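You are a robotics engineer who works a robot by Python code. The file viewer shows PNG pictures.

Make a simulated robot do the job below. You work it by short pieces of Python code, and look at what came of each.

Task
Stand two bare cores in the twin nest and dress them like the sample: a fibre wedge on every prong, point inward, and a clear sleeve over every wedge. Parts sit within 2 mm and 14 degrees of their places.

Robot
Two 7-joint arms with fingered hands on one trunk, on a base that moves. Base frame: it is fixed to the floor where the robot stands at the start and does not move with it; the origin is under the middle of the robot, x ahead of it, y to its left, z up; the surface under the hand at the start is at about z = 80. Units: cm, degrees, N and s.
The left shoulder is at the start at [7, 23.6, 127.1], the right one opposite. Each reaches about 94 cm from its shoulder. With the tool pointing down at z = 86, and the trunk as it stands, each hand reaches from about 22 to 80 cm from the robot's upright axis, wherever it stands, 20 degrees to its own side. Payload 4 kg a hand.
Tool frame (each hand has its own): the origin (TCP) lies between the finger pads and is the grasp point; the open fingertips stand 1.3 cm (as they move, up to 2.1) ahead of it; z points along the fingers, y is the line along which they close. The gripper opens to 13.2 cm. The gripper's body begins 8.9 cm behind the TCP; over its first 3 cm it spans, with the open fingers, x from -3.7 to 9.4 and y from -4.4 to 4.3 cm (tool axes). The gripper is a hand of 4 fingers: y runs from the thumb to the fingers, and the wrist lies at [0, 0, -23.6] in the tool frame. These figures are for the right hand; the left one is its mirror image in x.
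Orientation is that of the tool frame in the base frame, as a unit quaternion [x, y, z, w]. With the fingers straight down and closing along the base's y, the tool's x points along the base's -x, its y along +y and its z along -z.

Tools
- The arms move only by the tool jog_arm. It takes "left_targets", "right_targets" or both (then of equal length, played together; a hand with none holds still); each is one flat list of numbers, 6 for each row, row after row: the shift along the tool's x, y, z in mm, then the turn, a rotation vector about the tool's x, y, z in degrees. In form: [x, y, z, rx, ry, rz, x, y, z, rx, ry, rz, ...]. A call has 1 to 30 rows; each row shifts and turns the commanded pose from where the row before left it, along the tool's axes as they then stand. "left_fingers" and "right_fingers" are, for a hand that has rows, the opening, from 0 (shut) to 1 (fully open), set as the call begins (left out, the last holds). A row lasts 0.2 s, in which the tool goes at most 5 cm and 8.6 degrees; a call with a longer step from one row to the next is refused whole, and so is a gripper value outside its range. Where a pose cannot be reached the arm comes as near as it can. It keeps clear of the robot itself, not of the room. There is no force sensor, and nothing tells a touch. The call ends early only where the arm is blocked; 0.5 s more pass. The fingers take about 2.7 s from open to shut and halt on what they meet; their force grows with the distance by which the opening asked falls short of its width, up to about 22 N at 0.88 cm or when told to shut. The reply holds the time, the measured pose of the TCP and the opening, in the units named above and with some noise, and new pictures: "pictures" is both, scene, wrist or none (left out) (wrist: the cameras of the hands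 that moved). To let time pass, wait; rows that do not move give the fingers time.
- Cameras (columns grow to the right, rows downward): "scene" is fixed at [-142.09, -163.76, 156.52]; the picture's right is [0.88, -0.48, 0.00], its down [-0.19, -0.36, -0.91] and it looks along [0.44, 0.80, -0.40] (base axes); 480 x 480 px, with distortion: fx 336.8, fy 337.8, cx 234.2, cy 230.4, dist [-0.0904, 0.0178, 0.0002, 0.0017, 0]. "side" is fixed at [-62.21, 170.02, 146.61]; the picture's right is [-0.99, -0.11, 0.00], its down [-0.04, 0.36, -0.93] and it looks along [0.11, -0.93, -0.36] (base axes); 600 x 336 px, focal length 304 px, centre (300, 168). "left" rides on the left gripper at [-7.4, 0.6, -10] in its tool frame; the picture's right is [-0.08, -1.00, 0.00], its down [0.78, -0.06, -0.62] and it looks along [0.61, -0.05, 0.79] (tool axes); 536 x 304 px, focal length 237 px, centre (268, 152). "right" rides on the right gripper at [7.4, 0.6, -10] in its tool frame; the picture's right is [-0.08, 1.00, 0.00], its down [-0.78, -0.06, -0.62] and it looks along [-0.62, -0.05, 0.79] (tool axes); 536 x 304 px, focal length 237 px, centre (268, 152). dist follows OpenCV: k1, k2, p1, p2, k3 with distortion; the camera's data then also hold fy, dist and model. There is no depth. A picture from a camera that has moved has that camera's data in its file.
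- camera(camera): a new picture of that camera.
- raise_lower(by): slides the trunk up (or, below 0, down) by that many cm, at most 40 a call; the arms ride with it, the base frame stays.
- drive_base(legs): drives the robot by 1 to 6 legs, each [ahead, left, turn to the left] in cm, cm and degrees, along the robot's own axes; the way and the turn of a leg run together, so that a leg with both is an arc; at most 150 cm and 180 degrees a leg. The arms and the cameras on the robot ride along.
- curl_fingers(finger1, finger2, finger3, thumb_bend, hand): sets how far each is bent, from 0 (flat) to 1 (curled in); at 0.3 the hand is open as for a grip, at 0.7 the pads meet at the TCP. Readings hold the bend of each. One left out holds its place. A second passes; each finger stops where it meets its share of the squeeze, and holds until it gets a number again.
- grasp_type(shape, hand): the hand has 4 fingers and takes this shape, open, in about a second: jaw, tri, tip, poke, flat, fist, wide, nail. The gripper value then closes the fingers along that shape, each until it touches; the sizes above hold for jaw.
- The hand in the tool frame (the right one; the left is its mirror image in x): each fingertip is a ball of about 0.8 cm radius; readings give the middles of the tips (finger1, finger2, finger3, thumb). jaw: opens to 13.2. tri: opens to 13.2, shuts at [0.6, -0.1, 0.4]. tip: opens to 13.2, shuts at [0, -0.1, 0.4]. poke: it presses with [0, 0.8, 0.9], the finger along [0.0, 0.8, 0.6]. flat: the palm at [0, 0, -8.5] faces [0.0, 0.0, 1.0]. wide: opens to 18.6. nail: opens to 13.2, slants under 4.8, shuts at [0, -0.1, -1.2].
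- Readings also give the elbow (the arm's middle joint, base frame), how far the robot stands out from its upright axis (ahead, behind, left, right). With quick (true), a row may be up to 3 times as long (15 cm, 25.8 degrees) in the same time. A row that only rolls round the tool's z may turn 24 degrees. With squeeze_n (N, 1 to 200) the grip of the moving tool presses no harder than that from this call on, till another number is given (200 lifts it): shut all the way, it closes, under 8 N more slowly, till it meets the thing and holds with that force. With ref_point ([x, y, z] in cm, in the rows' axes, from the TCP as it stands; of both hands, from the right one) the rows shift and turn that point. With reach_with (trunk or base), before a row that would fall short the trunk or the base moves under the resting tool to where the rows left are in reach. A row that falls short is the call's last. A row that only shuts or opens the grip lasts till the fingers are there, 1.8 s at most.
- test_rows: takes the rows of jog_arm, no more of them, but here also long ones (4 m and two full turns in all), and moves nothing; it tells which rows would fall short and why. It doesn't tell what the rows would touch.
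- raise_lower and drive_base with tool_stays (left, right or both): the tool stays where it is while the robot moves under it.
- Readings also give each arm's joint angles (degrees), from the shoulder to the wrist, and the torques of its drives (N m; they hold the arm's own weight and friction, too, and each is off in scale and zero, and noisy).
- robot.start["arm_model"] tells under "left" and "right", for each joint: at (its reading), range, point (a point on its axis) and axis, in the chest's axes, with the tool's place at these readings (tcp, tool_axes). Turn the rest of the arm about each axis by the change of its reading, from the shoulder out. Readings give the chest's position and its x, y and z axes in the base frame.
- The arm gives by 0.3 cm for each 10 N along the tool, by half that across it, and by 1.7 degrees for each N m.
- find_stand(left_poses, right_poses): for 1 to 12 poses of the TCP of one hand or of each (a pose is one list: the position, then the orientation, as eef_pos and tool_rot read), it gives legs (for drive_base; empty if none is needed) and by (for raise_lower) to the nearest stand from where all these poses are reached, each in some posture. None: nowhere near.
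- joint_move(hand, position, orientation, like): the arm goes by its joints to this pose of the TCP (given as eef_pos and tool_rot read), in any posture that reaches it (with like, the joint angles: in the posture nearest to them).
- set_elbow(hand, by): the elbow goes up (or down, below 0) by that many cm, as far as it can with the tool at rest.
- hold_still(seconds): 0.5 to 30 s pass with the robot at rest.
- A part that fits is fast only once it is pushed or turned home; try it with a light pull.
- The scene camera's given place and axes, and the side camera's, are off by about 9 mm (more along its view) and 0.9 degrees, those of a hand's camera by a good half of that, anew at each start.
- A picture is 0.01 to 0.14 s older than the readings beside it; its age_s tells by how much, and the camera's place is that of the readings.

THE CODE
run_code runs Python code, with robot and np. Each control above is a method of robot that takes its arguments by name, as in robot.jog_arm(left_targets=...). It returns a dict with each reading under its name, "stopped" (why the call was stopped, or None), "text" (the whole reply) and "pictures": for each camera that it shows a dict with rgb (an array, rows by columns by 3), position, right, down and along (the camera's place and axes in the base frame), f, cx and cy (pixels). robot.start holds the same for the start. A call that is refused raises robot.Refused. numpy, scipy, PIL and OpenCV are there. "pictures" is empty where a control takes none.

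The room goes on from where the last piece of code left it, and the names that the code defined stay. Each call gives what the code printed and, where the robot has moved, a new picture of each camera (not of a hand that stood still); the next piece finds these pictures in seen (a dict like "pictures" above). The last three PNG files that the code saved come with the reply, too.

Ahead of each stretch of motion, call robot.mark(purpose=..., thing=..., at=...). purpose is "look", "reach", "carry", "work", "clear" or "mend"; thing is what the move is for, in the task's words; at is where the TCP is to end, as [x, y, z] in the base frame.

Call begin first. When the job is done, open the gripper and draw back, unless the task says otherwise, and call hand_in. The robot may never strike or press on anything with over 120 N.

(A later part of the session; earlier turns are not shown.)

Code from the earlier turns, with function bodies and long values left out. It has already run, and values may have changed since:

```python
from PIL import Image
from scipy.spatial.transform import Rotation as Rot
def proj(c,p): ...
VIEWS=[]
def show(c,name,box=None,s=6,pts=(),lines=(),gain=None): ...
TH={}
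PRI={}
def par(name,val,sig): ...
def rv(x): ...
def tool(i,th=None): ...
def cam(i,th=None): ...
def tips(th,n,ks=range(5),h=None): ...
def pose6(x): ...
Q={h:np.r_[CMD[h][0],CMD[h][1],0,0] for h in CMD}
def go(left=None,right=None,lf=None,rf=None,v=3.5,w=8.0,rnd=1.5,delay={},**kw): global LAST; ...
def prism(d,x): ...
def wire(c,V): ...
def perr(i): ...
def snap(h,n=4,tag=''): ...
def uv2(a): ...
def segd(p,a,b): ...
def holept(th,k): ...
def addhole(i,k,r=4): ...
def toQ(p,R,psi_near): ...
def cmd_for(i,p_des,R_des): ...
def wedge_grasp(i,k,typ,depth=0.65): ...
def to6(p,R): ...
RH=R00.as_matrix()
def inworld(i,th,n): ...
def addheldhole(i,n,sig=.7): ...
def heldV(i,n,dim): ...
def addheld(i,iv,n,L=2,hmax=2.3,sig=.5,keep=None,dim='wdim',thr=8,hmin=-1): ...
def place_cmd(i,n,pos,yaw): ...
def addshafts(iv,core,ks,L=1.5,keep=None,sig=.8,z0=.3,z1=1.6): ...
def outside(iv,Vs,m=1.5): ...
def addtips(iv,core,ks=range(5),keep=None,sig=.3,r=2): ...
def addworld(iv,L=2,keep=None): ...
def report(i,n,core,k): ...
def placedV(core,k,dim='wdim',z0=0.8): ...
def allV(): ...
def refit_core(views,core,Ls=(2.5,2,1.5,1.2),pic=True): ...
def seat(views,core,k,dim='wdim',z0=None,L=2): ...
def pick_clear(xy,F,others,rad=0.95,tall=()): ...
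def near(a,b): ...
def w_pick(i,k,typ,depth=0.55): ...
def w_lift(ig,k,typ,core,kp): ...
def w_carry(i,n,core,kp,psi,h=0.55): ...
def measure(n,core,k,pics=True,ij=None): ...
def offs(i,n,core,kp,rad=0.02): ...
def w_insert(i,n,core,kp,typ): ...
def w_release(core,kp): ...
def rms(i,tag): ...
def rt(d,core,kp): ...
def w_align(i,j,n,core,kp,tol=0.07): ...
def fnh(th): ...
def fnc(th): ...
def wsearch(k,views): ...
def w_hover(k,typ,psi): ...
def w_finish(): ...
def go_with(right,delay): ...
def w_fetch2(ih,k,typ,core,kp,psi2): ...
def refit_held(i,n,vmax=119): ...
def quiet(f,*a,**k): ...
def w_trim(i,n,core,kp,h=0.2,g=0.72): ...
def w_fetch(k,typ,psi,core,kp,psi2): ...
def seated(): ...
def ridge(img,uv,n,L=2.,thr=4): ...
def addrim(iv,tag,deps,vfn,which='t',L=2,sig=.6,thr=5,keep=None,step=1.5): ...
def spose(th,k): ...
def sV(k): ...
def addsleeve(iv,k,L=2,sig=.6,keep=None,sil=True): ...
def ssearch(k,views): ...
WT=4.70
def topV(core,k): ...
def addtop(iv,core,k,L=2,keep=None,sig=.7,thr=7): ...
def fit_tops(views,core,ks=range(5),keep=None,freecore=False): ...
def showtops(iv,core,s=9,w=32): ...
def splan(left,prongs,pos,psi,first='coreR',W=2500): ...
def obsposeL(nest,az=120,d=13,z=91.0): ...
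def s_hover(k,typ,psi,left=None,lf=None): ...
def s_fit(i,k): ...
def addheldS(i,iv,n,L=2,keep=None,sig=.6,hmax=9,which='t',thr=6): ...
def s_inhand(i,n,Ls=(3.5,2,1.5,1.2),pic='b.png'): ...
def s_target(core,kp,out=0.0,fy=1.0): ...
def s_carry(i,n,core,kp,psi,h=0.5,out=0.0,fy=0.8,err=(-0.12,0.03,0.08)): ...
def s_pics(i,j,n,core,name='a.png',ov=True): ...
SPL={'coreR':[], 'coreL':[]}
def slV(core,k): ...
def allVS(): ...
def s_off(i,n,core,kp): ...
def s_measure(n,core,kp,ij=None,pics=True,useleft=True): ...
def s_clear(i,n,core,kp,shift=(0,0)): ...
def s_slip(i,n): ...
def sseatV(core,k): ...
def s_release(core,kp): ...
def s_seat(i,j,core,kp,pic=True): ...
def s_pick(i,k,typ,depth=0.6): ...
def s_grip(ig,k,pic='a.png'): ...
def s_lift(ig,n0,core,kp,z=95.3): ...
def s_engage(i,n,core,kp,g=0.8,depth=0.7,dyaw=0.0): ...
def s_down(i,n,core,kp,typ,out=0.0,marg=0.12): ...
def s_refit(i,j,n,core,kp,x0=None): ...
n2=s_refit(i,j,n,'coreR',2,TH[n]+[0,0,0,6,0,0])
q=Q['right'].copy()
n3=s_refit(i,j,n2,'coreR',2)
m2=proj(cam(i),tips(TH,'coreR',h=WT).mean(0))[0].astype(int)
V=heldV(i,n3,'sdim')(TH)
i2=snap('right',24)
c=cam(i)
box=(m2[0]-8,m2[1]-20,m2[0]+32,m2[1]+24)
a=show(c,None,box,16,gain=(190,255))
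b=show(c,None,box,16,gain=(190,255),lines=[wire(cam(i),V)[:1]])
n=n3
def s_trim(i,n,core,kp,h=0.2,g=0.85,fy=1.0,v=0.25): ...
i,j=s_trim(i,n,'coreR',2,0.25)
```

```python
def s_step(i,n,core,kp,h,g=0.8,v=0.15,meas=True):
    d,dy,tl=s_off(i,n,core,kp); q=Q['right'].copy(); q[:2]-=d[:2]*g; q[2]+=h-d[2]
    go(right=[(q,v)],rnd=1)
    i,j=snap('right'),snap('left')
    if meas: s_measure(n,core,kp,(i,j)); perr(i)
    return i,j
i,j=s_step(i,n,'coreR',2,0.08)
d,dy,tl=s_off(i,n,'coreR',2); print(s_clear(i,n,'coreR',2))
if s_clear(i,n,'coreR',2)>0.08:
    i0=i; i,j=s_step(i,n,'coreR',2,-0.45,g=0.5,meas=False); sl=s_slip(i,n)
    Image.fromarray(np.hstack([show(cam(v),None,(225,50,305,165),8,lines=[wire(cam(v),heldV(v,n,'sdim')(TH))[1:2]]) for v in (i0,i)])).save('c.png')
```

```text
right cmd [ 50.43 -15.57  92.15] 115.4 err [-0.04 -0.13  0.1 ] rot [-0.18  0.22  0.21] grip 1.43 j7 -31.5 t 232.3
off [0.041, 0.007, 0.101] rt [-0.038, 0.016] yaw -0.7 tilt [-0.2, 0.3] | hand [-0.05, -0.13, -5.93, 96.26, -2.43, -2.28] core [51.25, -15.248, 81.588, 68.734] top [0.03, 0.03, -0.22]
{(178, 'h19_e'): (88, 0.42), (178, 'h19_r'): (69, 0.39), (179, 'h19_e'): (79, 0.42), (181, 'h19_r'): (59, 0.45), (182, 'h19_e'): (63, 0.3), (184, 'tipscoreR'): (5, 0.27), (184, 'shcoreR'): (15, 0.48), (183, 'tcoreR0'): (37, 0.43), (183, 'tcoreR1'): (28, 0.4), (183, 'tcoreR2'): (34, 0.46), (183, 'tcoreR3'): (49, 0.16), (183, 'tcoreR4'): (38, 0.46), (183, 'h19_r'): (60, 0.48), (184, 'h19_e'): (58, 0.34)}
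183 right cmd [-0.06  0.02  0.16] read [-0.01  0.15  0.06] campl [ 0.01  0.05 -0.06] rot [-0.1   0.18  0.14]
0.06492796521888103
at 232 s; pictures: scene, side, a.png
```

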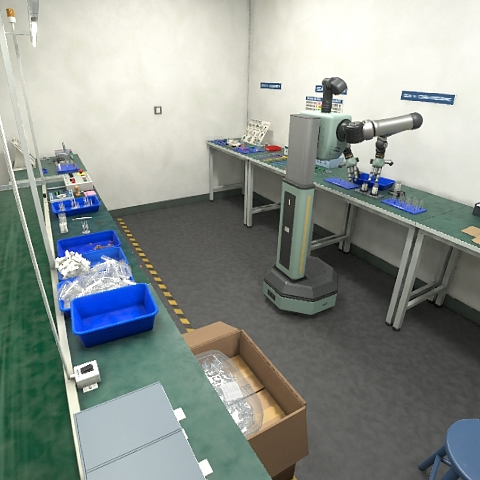

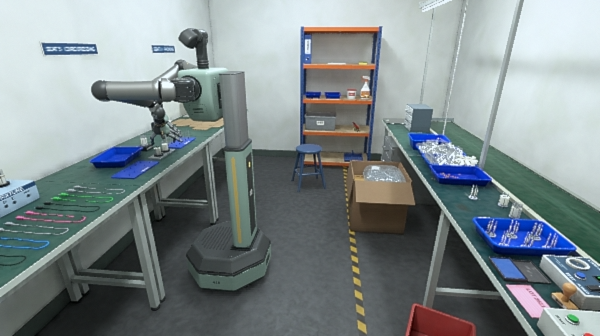

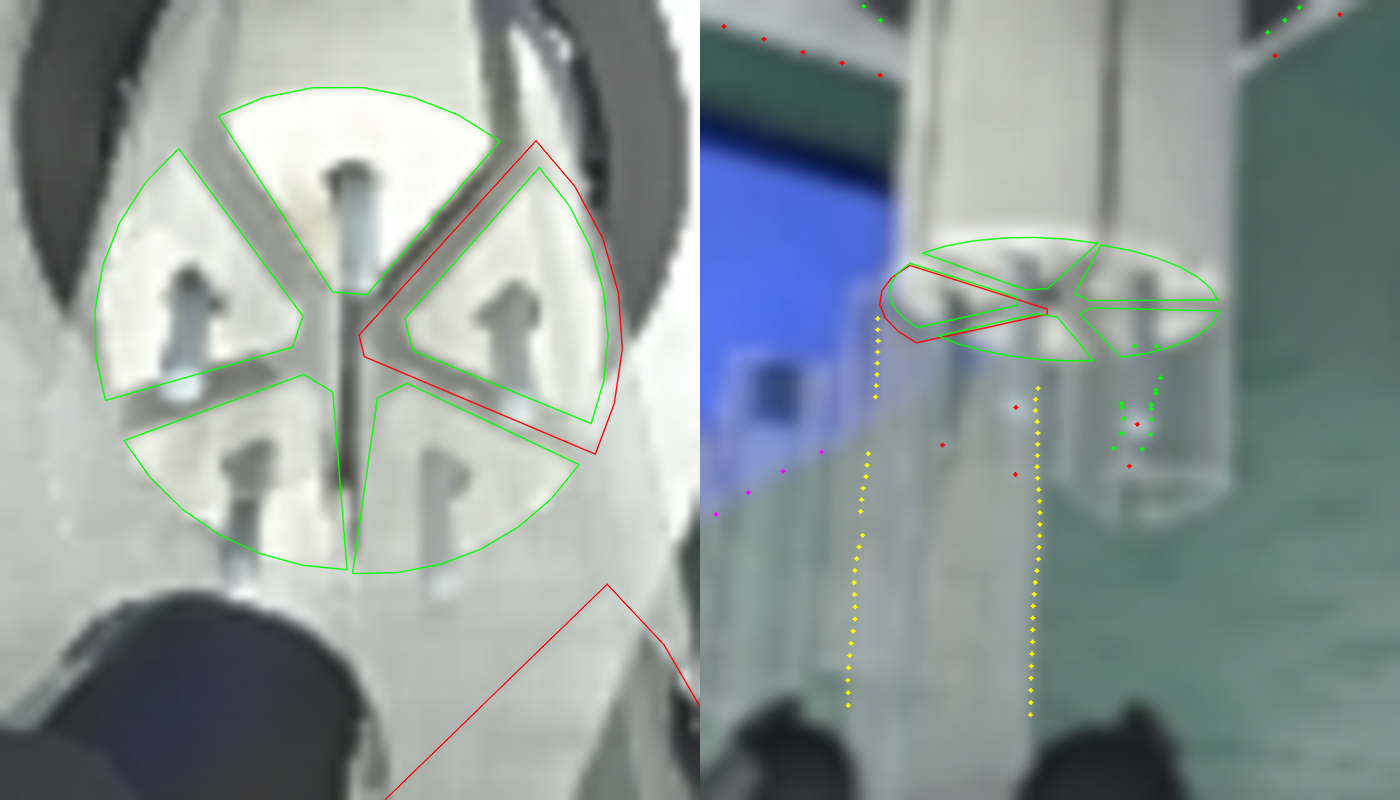

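```python
i0=i; i,j=s_step(i,n,'coreR',2,-0.45,g=0.35,meas=False); sl=s_slip(i,n)
def s_cmp(i0,j0,i,j,core):
    m=proj(cam(j),tips(TH,core,h=WT).mean(0))[0].astype(int)
    Image.fromarray(np.hstack([show(cam(v),None,(235,55,305,165),6,lines=[wire(cam(v),heldV(v,n,'sdim')(TH))[1:2]]) for v in (i0,i)]+[show(cam(v),None,(m[0]-25,m[1]-30,m[0]+25,m[1]+80),6) for v in (j0,j)])).save('c.png')
s_cmp(i0,i0+1,i,j,'coreR')
```

```text
right cmd [ 50.42 -15.58  91.6 ] 115.4 err [-0.18 -0.02  0.02] rot [-0.18  0.22  0.21] grip 1.43 j7 -31.6 t 233.5
rim moved px [1.12 0.3 ] yaw -1.3 (51, 0.5030968340601756)
at 234 s; pictures: scene, right, side, c.png
```

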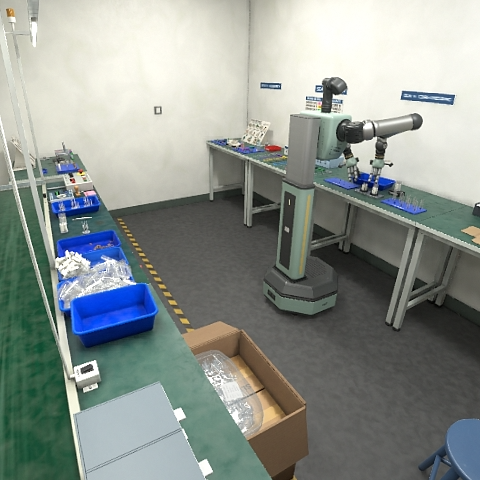

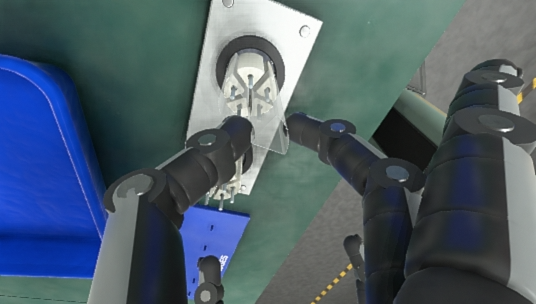

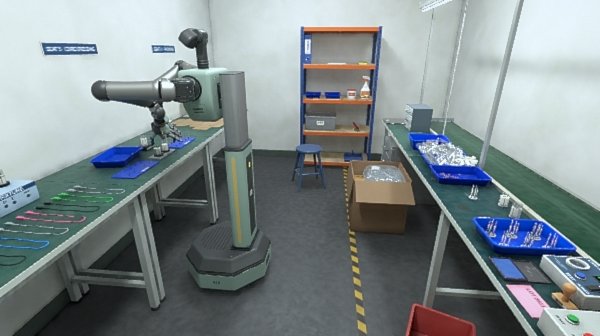

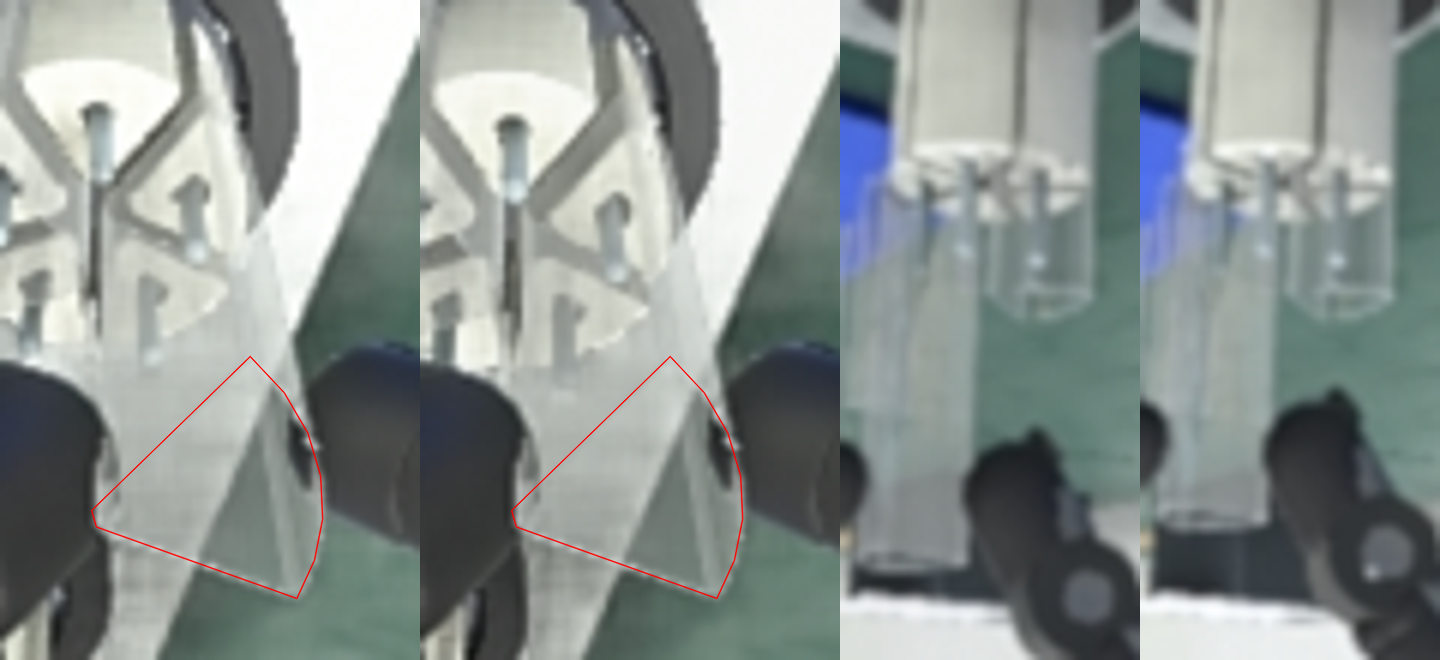

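```python
s_measure(n,'coreR',2,(i,j),pics=False)
i,j,sl=s_down(i,n,'coreR',2,'A')
```

```text
off [0.015, 0.018, -0.562] rt [-0.023, -0.007] yaw 1.1 tilt [-0.3, 0.3] | hand [-0.06, -0.13, -5.94, 96.14, -2.47, -2.14] core [51.242, -15.237, 81.59, 68.369] top [0.06, 0.02, -1.79]
{(178, 'h19_e'): (88, 0.42), (178, 'h19_r'): (69, 0.4), (179, 'h19_e'): (79, 0.42), (181, 'h19_r'): (59, 0.44), (182, 'h19_e'): (63, 0.31), (183, 'h19_r'): (60, 0.46), (184, 'h19_e'): (58, 0.35), (186, 'tipscoreR'): (4, 0.23), (186, 'shcoreR'): (15, 0.43), (185, 'tcoreR0'): (30, 0.42), (185, 'tcoreR1'): (35, 0.42), (185, 'tcoreR2'): (35, 0.37), (185, 'tcoreR3'): (51, 0.22), (185, 'tcoreR4'): (37, 0.36), (185, 'h19_r'): (63, 0.51), (186, 'h19_e'): (57, 0.44)}
bottom above disc 2.3348028999472064
right cmd [ 50.37 -15.6   89.8 ] 116.1 err [-0.1   0.03  0.11] rot [-0.09  0.25 -0.02] grip 1.43 j7 -32.9 t 235.0
rim moved px [ 0.58 -0.41] yaw 1.4 (56, 0.5415345128153021)
at 235 s; pictures: scene, right, side, b.png
```

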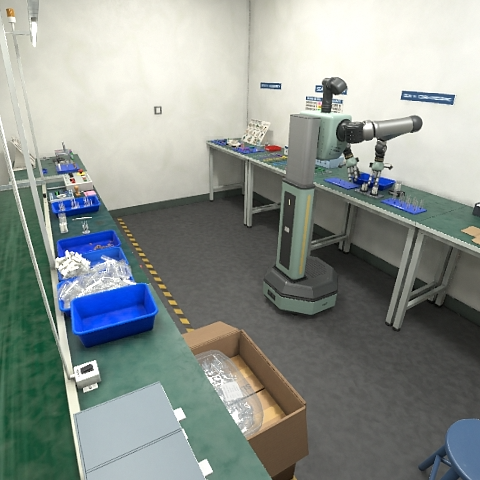

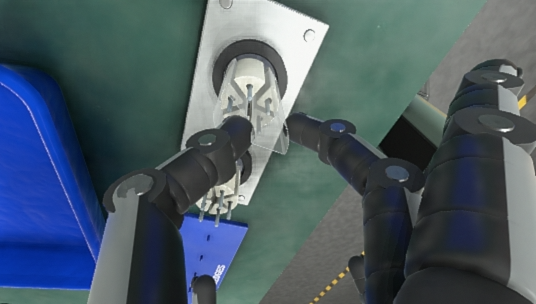

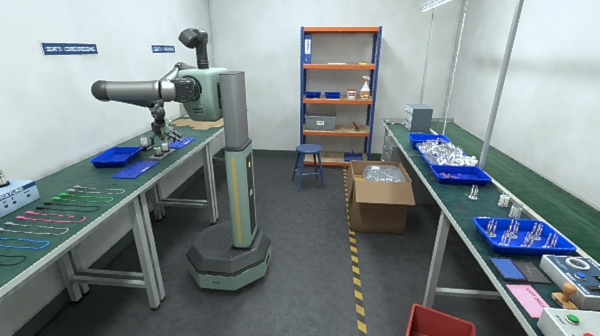

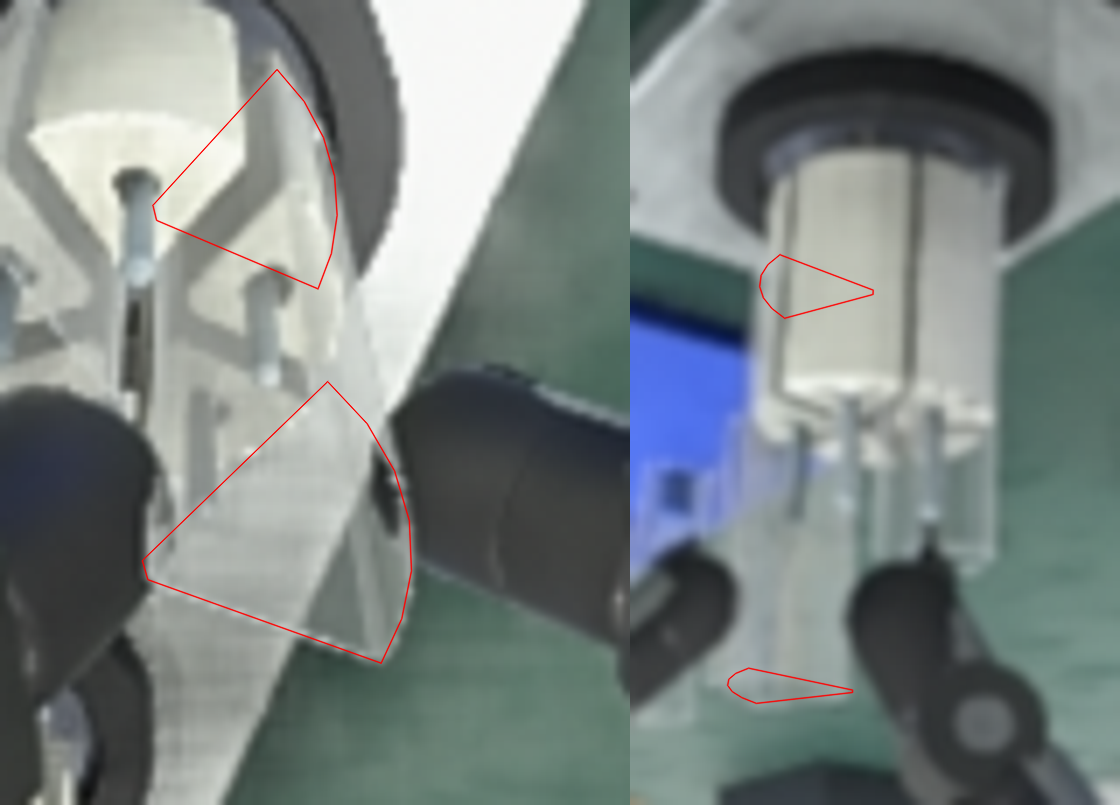

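```python
def s_release(core,kp,up=0.35):
    robot.mark(purpose='clear',thing='clear sleeve',at=[float(x) for x in Q['right'][:3]+[0,0,2]])
    q=Q['right'].copy(); q[2]+=up
    go(right=[(q,0.09)],rf=0.21,rnd=1)
    i=snap('right'); j=snap('left'); SPL[core].append(kp)
    par('u%s%d'%(core,kp),[0,0,.09,0,0,0],np.array([.1,.1,.5,5,1.2,1.2]))
    m=proj(cam(j),tips(TH,core,h=WT).mean(0))[0].astype(int)
    Image.fromarray(np.hstack([show(cam(i),None,(220,45,310,160),7),show(cam(j),None,(m[0]-35,m[1]-60,m[0]+35,m[1]+55),7)])).save('b.png')
    return i,j
i,j=s_release('coreR',2); s_seat(i,j,'coreR',2)
```

```text
right cmd [ 50.37 -15.6   90.15] 116.1 err [-0.15  0.1   0.13] rot [-0.09  0.25 -0.02] grip 2.6 j7 -32.7 t 237.5
core [51.257, -15.226, 81.592, 69.274] seat [-0.0, -0.01, 0.09, -0.39, 0.39, -0.4] +- [0.08, 0.07, 0.02, 0.8, 0.67, 0.6] top z 88.25 (46, 0.5281254330986518) (27, 0.4265122390768824)
[[-0.04, 0.1, 6.87], [0.04, 0.05, -3.48], [0.1, -0.01, 0.16], [0.04, 0.03, -0.04], [0.01, 0.04, 4.33]]
at 238 s; pictures: scene, right, side, b.png, c.png
```

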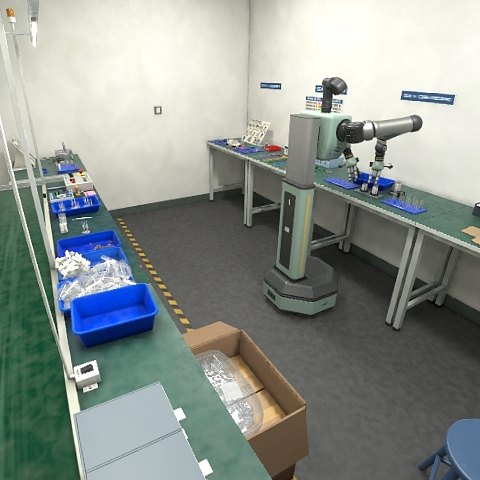

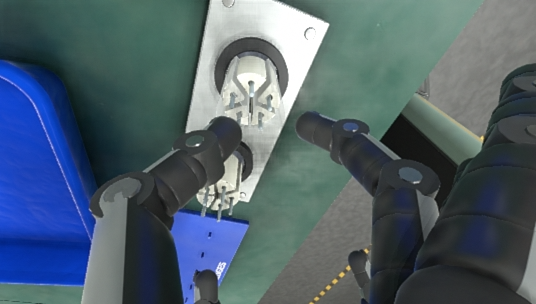

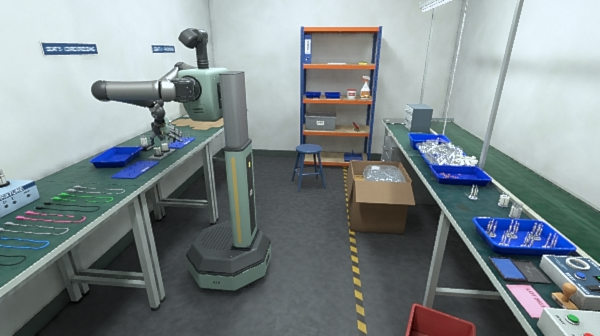

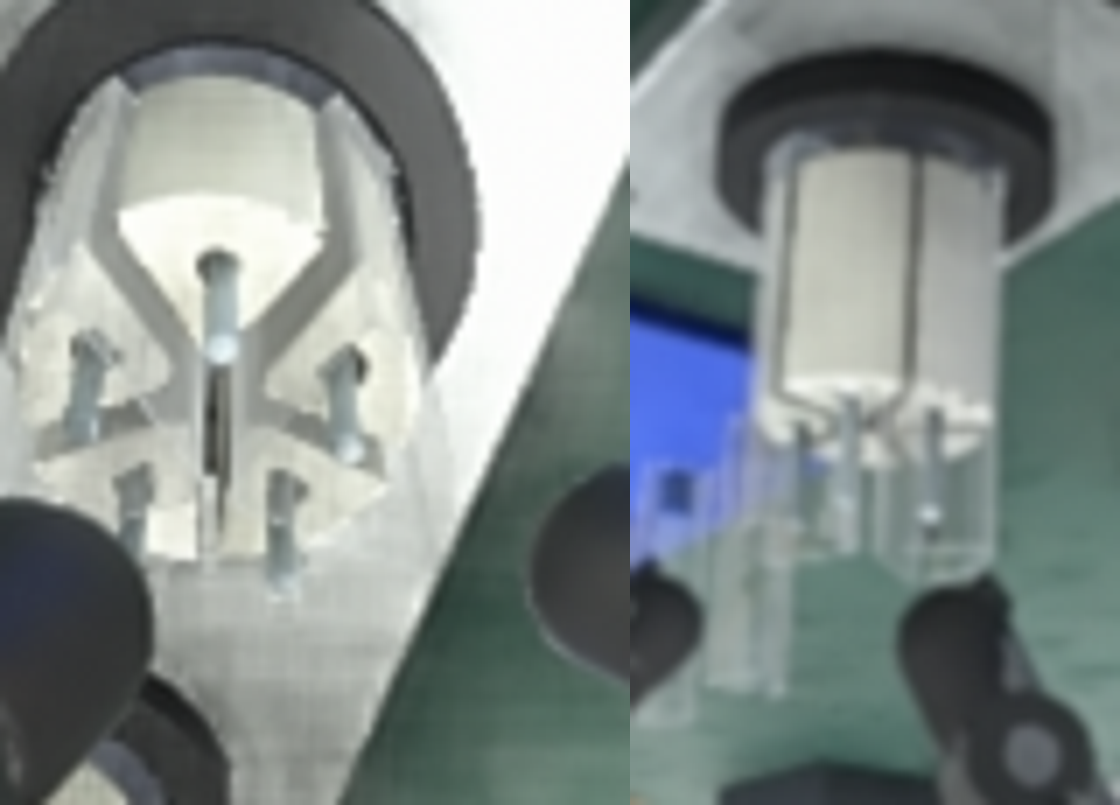

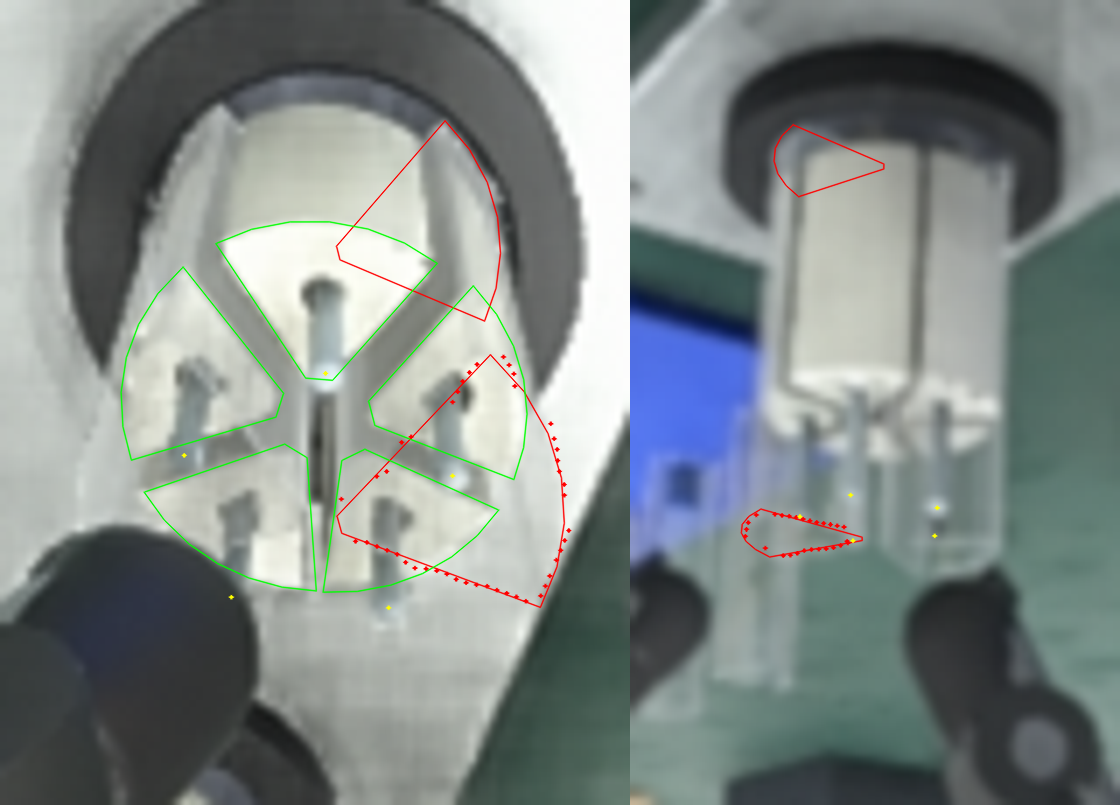

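```python
def gaps(core):
    out=[]
    for k in range(5):
        A=topV(core,k)(TH); B=topV(core,(k+1)%5)(TH); m=len(A)//2
        nrm=uv2(TH[core][3]+72*k+36+90)
        out.append([round(float((B[m+2,:2]-A[2*m-1,:2])@nrm),2),round(float((B[m+1,:2]-A[m,:2])@nrm),2)])
    return out
print(gaps('coreR'),gaps('coreL'))
jj=snap('left',16); g=VIEWS[jj]['rgb'].astype(float).mean(2)
m=proj(cam(j),tips(TH,'coreR',h=WT).mean(0))[0].astype(int); print(m)
for y in (m[1]-34,m[1]-24,m[1]-14,m[1]-9):
    print(y,g[y,m[0]-1:m[0]+13].astype(int).tolist())
m3=proj(cam(183),tips(TH,'coreR',h=WT).mean(0))[0].astype(int); g=VIEWS[183]['rgb'].astype(float).mean(2)
for y in range(m3[1]+4,m3[1]+25,3): print(y,g[y,m3[0]-5:m3[0]+6].astype(int).tolist())
Image.fromarray(np.hstack([show(cam(163),None,(245,60,305,120),11),show(cam(168),None,(250,75,310,135),11)])).save('a.png')
print(VIEWS[168]['hand'])
```

```text
[[0.07, 0.32], [0.34, 0.25], [0.37, 0.37], [0.35, 0.25], [0.34, 0.27]] [[0.27, 0.28], [0.16, 0.37], [0.32, 0.3], [0.22, 0.32], [0.49, 0.19]]
[264 154]
120 [171, 169, 164, 159, 156, 154, 138, 100, 98, 132, 141, 141, 142, 142]
130 [187, 185, 183, 181, 179, 172, 142, 113, 139, 165, 169, 168, 167, 165]
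140 [196, 194, 190, 186, 184, 169, 121, 114, 163, 179, 178, 178, 176, 174]
145 [197, 195, 190, 186, 183, 163, 122, 129, 172, 181, 180, 182, 181, 179]
95 [220, 207, 186, 189, 86, 113, 183, 178, 173, 186, 201]
98 [220, 208, 190, 173, 82, 116, 178, 180, 196, 206, 204]
101 [221, 213, 165, 133, 75, 113, 185, 189, 194, 196, 201]
104 [238, 243, 168, 115, 108, 104, 191, 194, 193, 192, 196]
107 [228, 232, 213, 190, 211, 142, 189, 193, 193, 195, 199]
110 [223, 227, 234, 211, 194, 144, 189, 197, 199, 204, 205]
113 [214, 216, 217, 209, 210, 210, 194, 196, 198, 197, 199]
left
at 238 s; pictures: a.png
```

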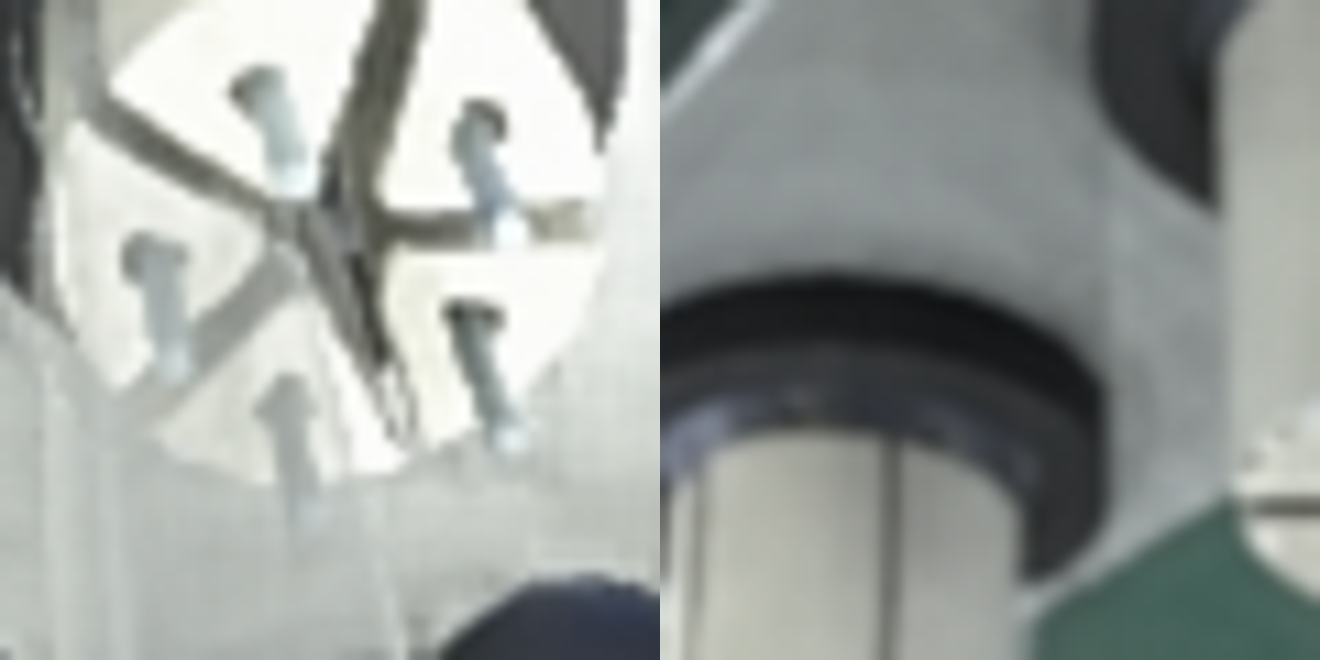

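```python
i=s_hover(5,'B',125)
```

```text
right cmd [ 56.33 -28.15  89.4 ] 125.5 err [ 0.04 -0.15 -0.15] rot [ 0.3  -0.16 -0.29] grip 2.6 j7 -67.3 t 239.5
s 5 [ 56.29 -28.08  34.66] (48, 0.36285169932471306) (106, 0.3978095276128037)
192 right cmd [ 0.07  0.02 -0.03] read [0.03 0.17 0.12] campl [ 0.17 -0.1   0.05] rot [ 0.31 -0.04 -0.28]
at 240 s; pictures: scene, right, side, a.png
```

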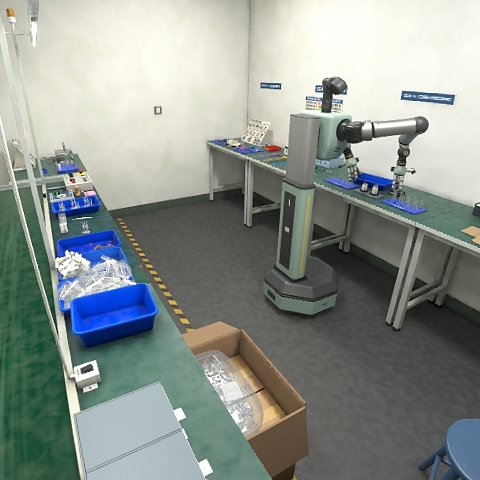

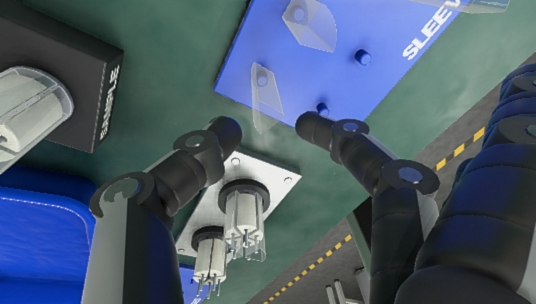

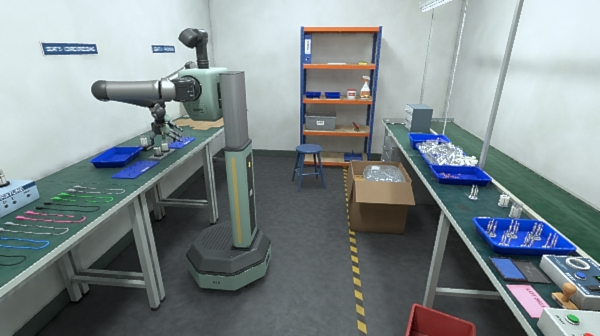

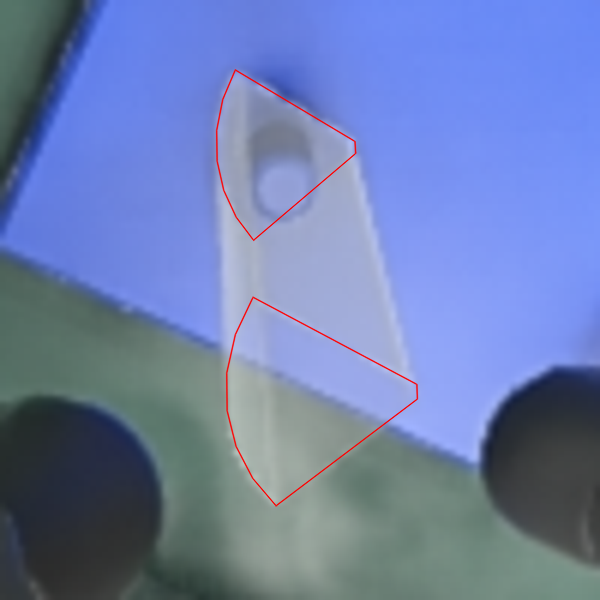

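```python
ig=s_pick(i,5,'B'); n0=s_grip(ig,5)
if np.abs(TH[n0]-PRI[n0][0])[:3].max()<0.3 and rms(ig,n0+'r')[1]<0.45:
    i,n=s_lift(ig,n0,'coreR',0)
```

```text
right cmd [ 56.08 -28.19  87.19] 124.9 err [-0.11 -0.07 -0.04] rot [0.21 0.26 0.23] grip 2.6 j7 -67.5 t 240.5
right cmd [ 56.08 -28.19  87.19] 124.9 err [-0.08 -0.06 -0.04] rot [-0.    0.11  0.24] grip 1.4 j7 -67.5 t 241.6
[-0.03, 1.48, 0.58] [0.06, -1.83, 0.35] None
193 right cmd [ 0.01 -0.06 -0.01] read [0.1  0.   0.03] campl [ 0.19  0.02 -0.12] rot [0.11 0.16 0.28]
expected [0.032, -0.739, -6.421, -90.557, -4.274, -0.046]
in hand h20_ [0.044, -0.627, -6.462, -89.801, -4.505, 0.919] +- [0.017, 0.008, 0.039, 0.542, 0.097, 0.228] (43, 0.42824199219369474) (126, 0.2738692259814407)
right cmd [ 56.08 -28.19  95.3 ] 124.9 err [-0.27 -0.06  0.12] rot [-0.    0.11  0.24] grip 1.45 j7 -66.3 t 243.3
in hand h21_ [0.067, -0.633, -6.473, -91.086, -4.353, 0.199] +- [0.016, 0.008, 0.029, 0.474, 0.09, 0.154] (52, 0.28826961451896393) (109, 0.38482771834322105)
at 243 s; pictures: scene, right, side, a.png, b.png
```

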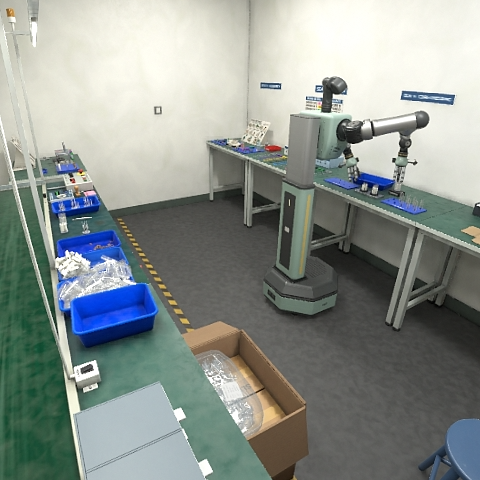

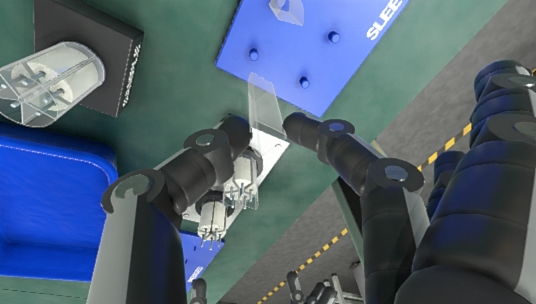

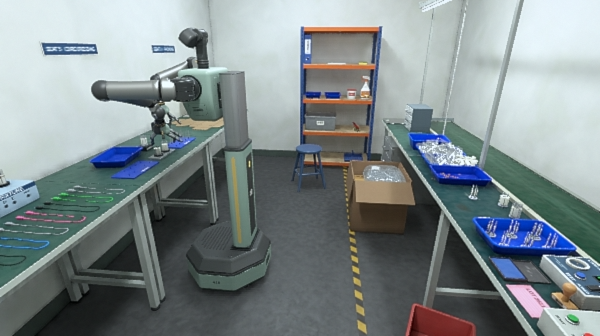

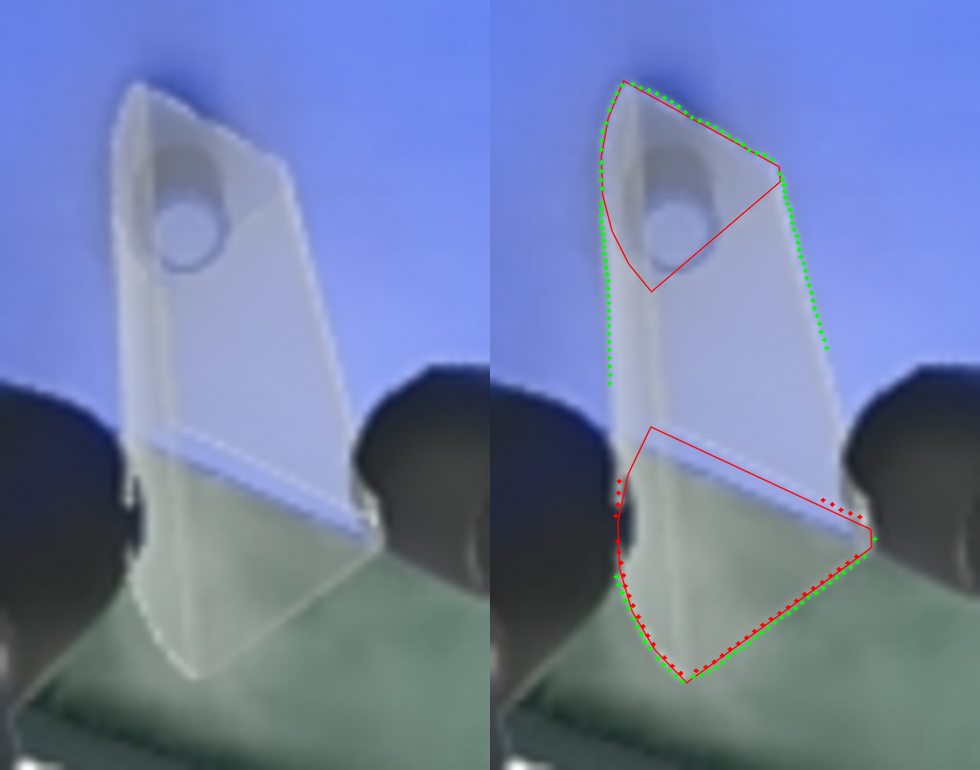

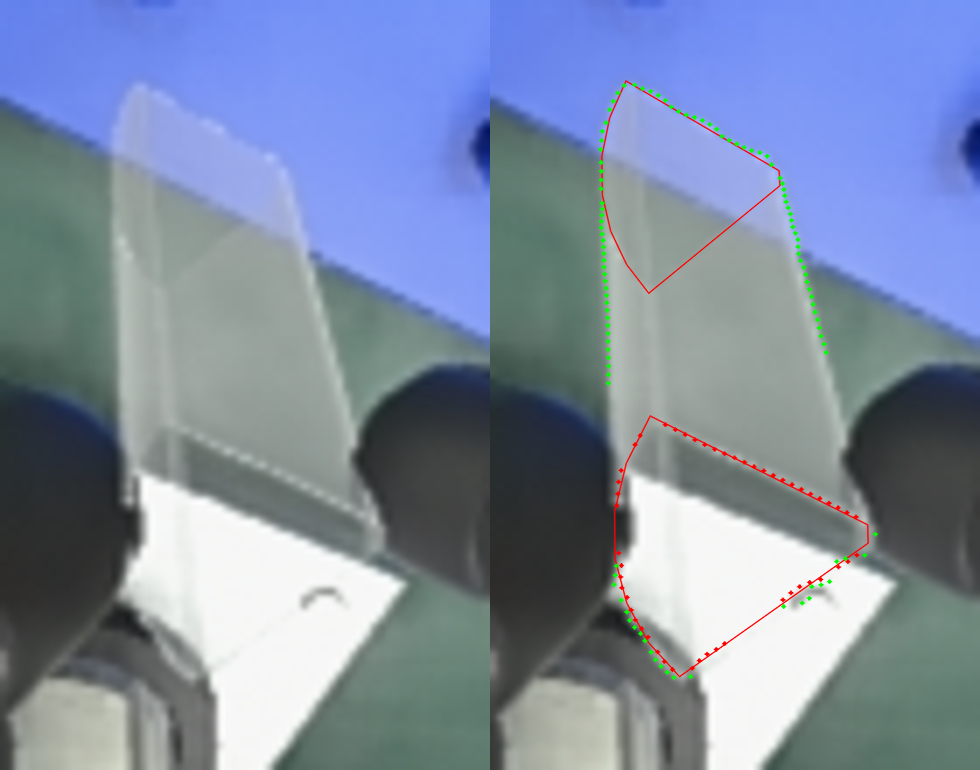

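```python
from scipy.optimize import minimize
def polyd(S,P):
    """signed distance of points P to convex CCW polygon S, + inside"""
    A=S; B=np.roll(S,-1,0); D=B-A; L2=(D**2).sum(1); N=np.c_[-D[:,1],D[:,0]]/np.sqrt(L2)[:,None]
    h=((P[:,None]-A[None])*N[None]).sum(2); t=np.clip(((P[:,None]-A[None])*D[None]).sum(2)/L2,0,1)
    d=np.linalg.norm(P[:,None]-(A[None]+t[...,None]*D[None]),axis=2).min(1)
    return np.where(h.min(1)>=0,d,-d)
def clears(S,core,kp):
    m=len(S); top=lambda k:topV(core,k%5)(TH)[m:,:2]
    return np.r_[polyd(S,top(kp)),[(-polyd(S,top(kp+s))).min() if (kp+s)%5 not in SPL[core] else 9 for s in (-1,1)]]
def s_target(core,kp,out=0.0,fy=1.0):
    a=TH[core][3]+72*kp; t=tips(TH,core,[kp],h=WT)[0]; x=TH['t%s%d'%(core,kp)]
    def S(u): V=prism(TH['sdim'],[*(t[:2]+u[0]*uv2(a)+u[1]*uv2(a+90)),0,a+u[2]*50,0,0]); return V[:len(V)//2,:2]
    w=np.r_[1,1,1,.4,.3,.3,.3,.4,1,1,1]
    f=lambda u:np.log((w*np.exp(-clears(S(u),core,kp)/0.035)).sum())+0.004*(u[2]*50)**2
    u=minimize(f,[x[0]-.055,x[1],x[2]/50],method='Nelder-Mead',options=dict(xatol=1e-4,fatol=1e-5,initial_simplex=np.array([x[0]-.055,x[1],x[2]/50])+np.vstack([np.zeros(3),np.eye(3)*.03]))).x
    s_target.info=(np.round([u[0],u[1],u[2]*50],3).tolist(),np.round(clears(S(u),core,kp),2).tolist())
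    return np.r_[t[:2]+(u[0]+out)*uv2(a)+u[1]*uv2(a+90),t[2]],a+u[2]*50*fy
def s_clear(i,n,core,kp):
    V=heldV(i,n,'sdim')(TH); c=clears(V[:len(V)//2,:2],core,kp); print('clear',np.round(c,2).tolist()); return c.min()
LEAN=[0.0]
def place_cmd2(i,n,pos,yaw,lean=0.0):
    """lean>0: top leans outward"""
    q,Rq=pose6(TH[n]); RHw=rv([0,0,yaw])@rv([0,lean,0])@Rq.T
    return cmd_for(i,np.array(pos)-RHw@q,Rot.from_matrix(RHw@RH))
def s_carry(i,n,core,kp,psi,h=0.45,err=(-0.08,0.07,0.1),lean=0.0):
    tgt,yaw=s_target(core,kp); print('target',s_target.info); a=TH[core][3]+72*kp
    nb=[s for s in (-1,1) if (kp+s)%5 in SPL[core]]
    out=0.32 if nb else (0.12 if SPL[core] else 0); dt=-0.08*sum(nb)
    c=VIEWS[i]; e=np.r_[tool(i)[0]-c['q'][:3]-np.array(err),0,0,0]
    def cmd(pos,yw,ln): q=place_cmd2(i,n,pos,yw,ln)+e; q[3]=near(q[3],psi); return q
    t0=tips(TH,core,[kp])[0][:2]+out*uv2(a)+dt*uv2(a+90)
    d=t0-Q['right'][:2]; d/=np.linalg.norm(d)
    q1=cmd([*(t0-0.3*d),88.95],a+(yaw-a)*.3,0); q2=cmd([*t0,88.45],a+(yaw-a)*.3,0); q3=cmd([*t0,87.8],a+(yaw-a)*.3,0)
    q4=cmd(tgt+[0,0,h+.35],yaw,lean); q=cmd(tgt+[0,0,h],yaw,lean)
    print(np.round(q,2))
    go(right=[q1,(q2,0.5),(q3,0.5),(q4,0.5),(q,0.35)],v=3.0,rnd=1.5)
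    return snap('right'),snap('left')
PRI[n][0][2]=-6.42; PRI[n][1][2]=0.02
def kp_(uv,P):
    p,R=inworld(ig,TH,n); h=(P-p)@R[:,2]; return (h<4.0)|(h>6.5)
s_inhand(i,n,Ls=(2.5,1.5,1.2),pic=None)
for k in (0,1,3): s_target('coreR',k); print(k,s_target.info)
ij=s_carry(i,n,'coreR',0,160,h=0.45,lean=-2.5); i,j=s_measure(n,'coreR',0,ij); perr(i); s_clear(i,n,'coreR',0)
```

```text
in hand h21_ [0.051, -0.629, -6.428, -90.931, -4.367, 0.081] +- [0.014, 0.007, 0.018, 0.465, 0.088, 0.138] (54, 0.29892198192980585) (108, 0.3921954538952757)
0 ([-0.067, 0.054, 2.584], [0.14, 0.12, 0.13, 0.13, 0.14, 0.15, 0.16, 0.18, 0.03, 9.0, 0.03])
1 ([0.01, 0.1, -0.055], [0.13, 0.12, 0.03, 0.17, 0.16, 0.16, 0.15, 0.15, 0.15, 0.03, 9.0])
3 ([-0.011, 0.032, -0.035], [0.14, 0.14, 0.14, 0.14, 0.14, 0.14, 0.14, 0.14, 0.14, 9.0, 9.0])
target ([-0.067, 0.054, 2.584], [0.14, 0.12, 0.13, 0.13, 0.14, 0.15, 0.16, 0.18, 0.03, 9.0, 0.03])
[ 51.6  -14.67  93.09 162.56  -1.91   0.13]
right cmd [ 51.6  -14.67  93.09] 162.6 err [-0.15 -0.04  0.08] rot [0.1  0.17 0.17] grip 1.45 j7 -78.7 t 246.0
off [-0.096, -0.082, 0.465] rt [-0.112, 0.059] yaw -1.9 tilt [2.4, -0.8] | hand [0.03, -0.63, -6.4, -90.38, -4.51, 0.12] core [51.283, -15.231, 81.59, 68.576] top [0.03, 0.05, 8.42]
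{(194, 'h21_r'): (54, 0.35), (194, 'h21_e'): (108, 0.41), (196, 'tipscoreR'): (5, 0.45), (196, 'shcoreR'): (12, 0.45), (195, 'tcoreR0'): (34, 0.44), (195, 'tcoreR1'): (26, 0.27), (195, 'tcoreR2'): (23, 0.41), (195, 'tcoreR3'): (40, 0.3), (195, 'tcoreR4'): (45, 0.38), (195, 'h21_r'): (63, 0.34), (196, 'h21_e'): (67, 0.42)}
195 right cmd [-0.09  0.04  0.08] read [0.06 0.08 0.  ] campl [ 0.09 -0.04  0.04] rot [-0.01  0.2   0.08]
clear [0.27, 0.12, -0.01, 0.0, 0.02, 0.05, 0.07, 0.1, 0.13, 9.0, -0.02]
at 246 s; pictures: scene, right, side, a.png
```

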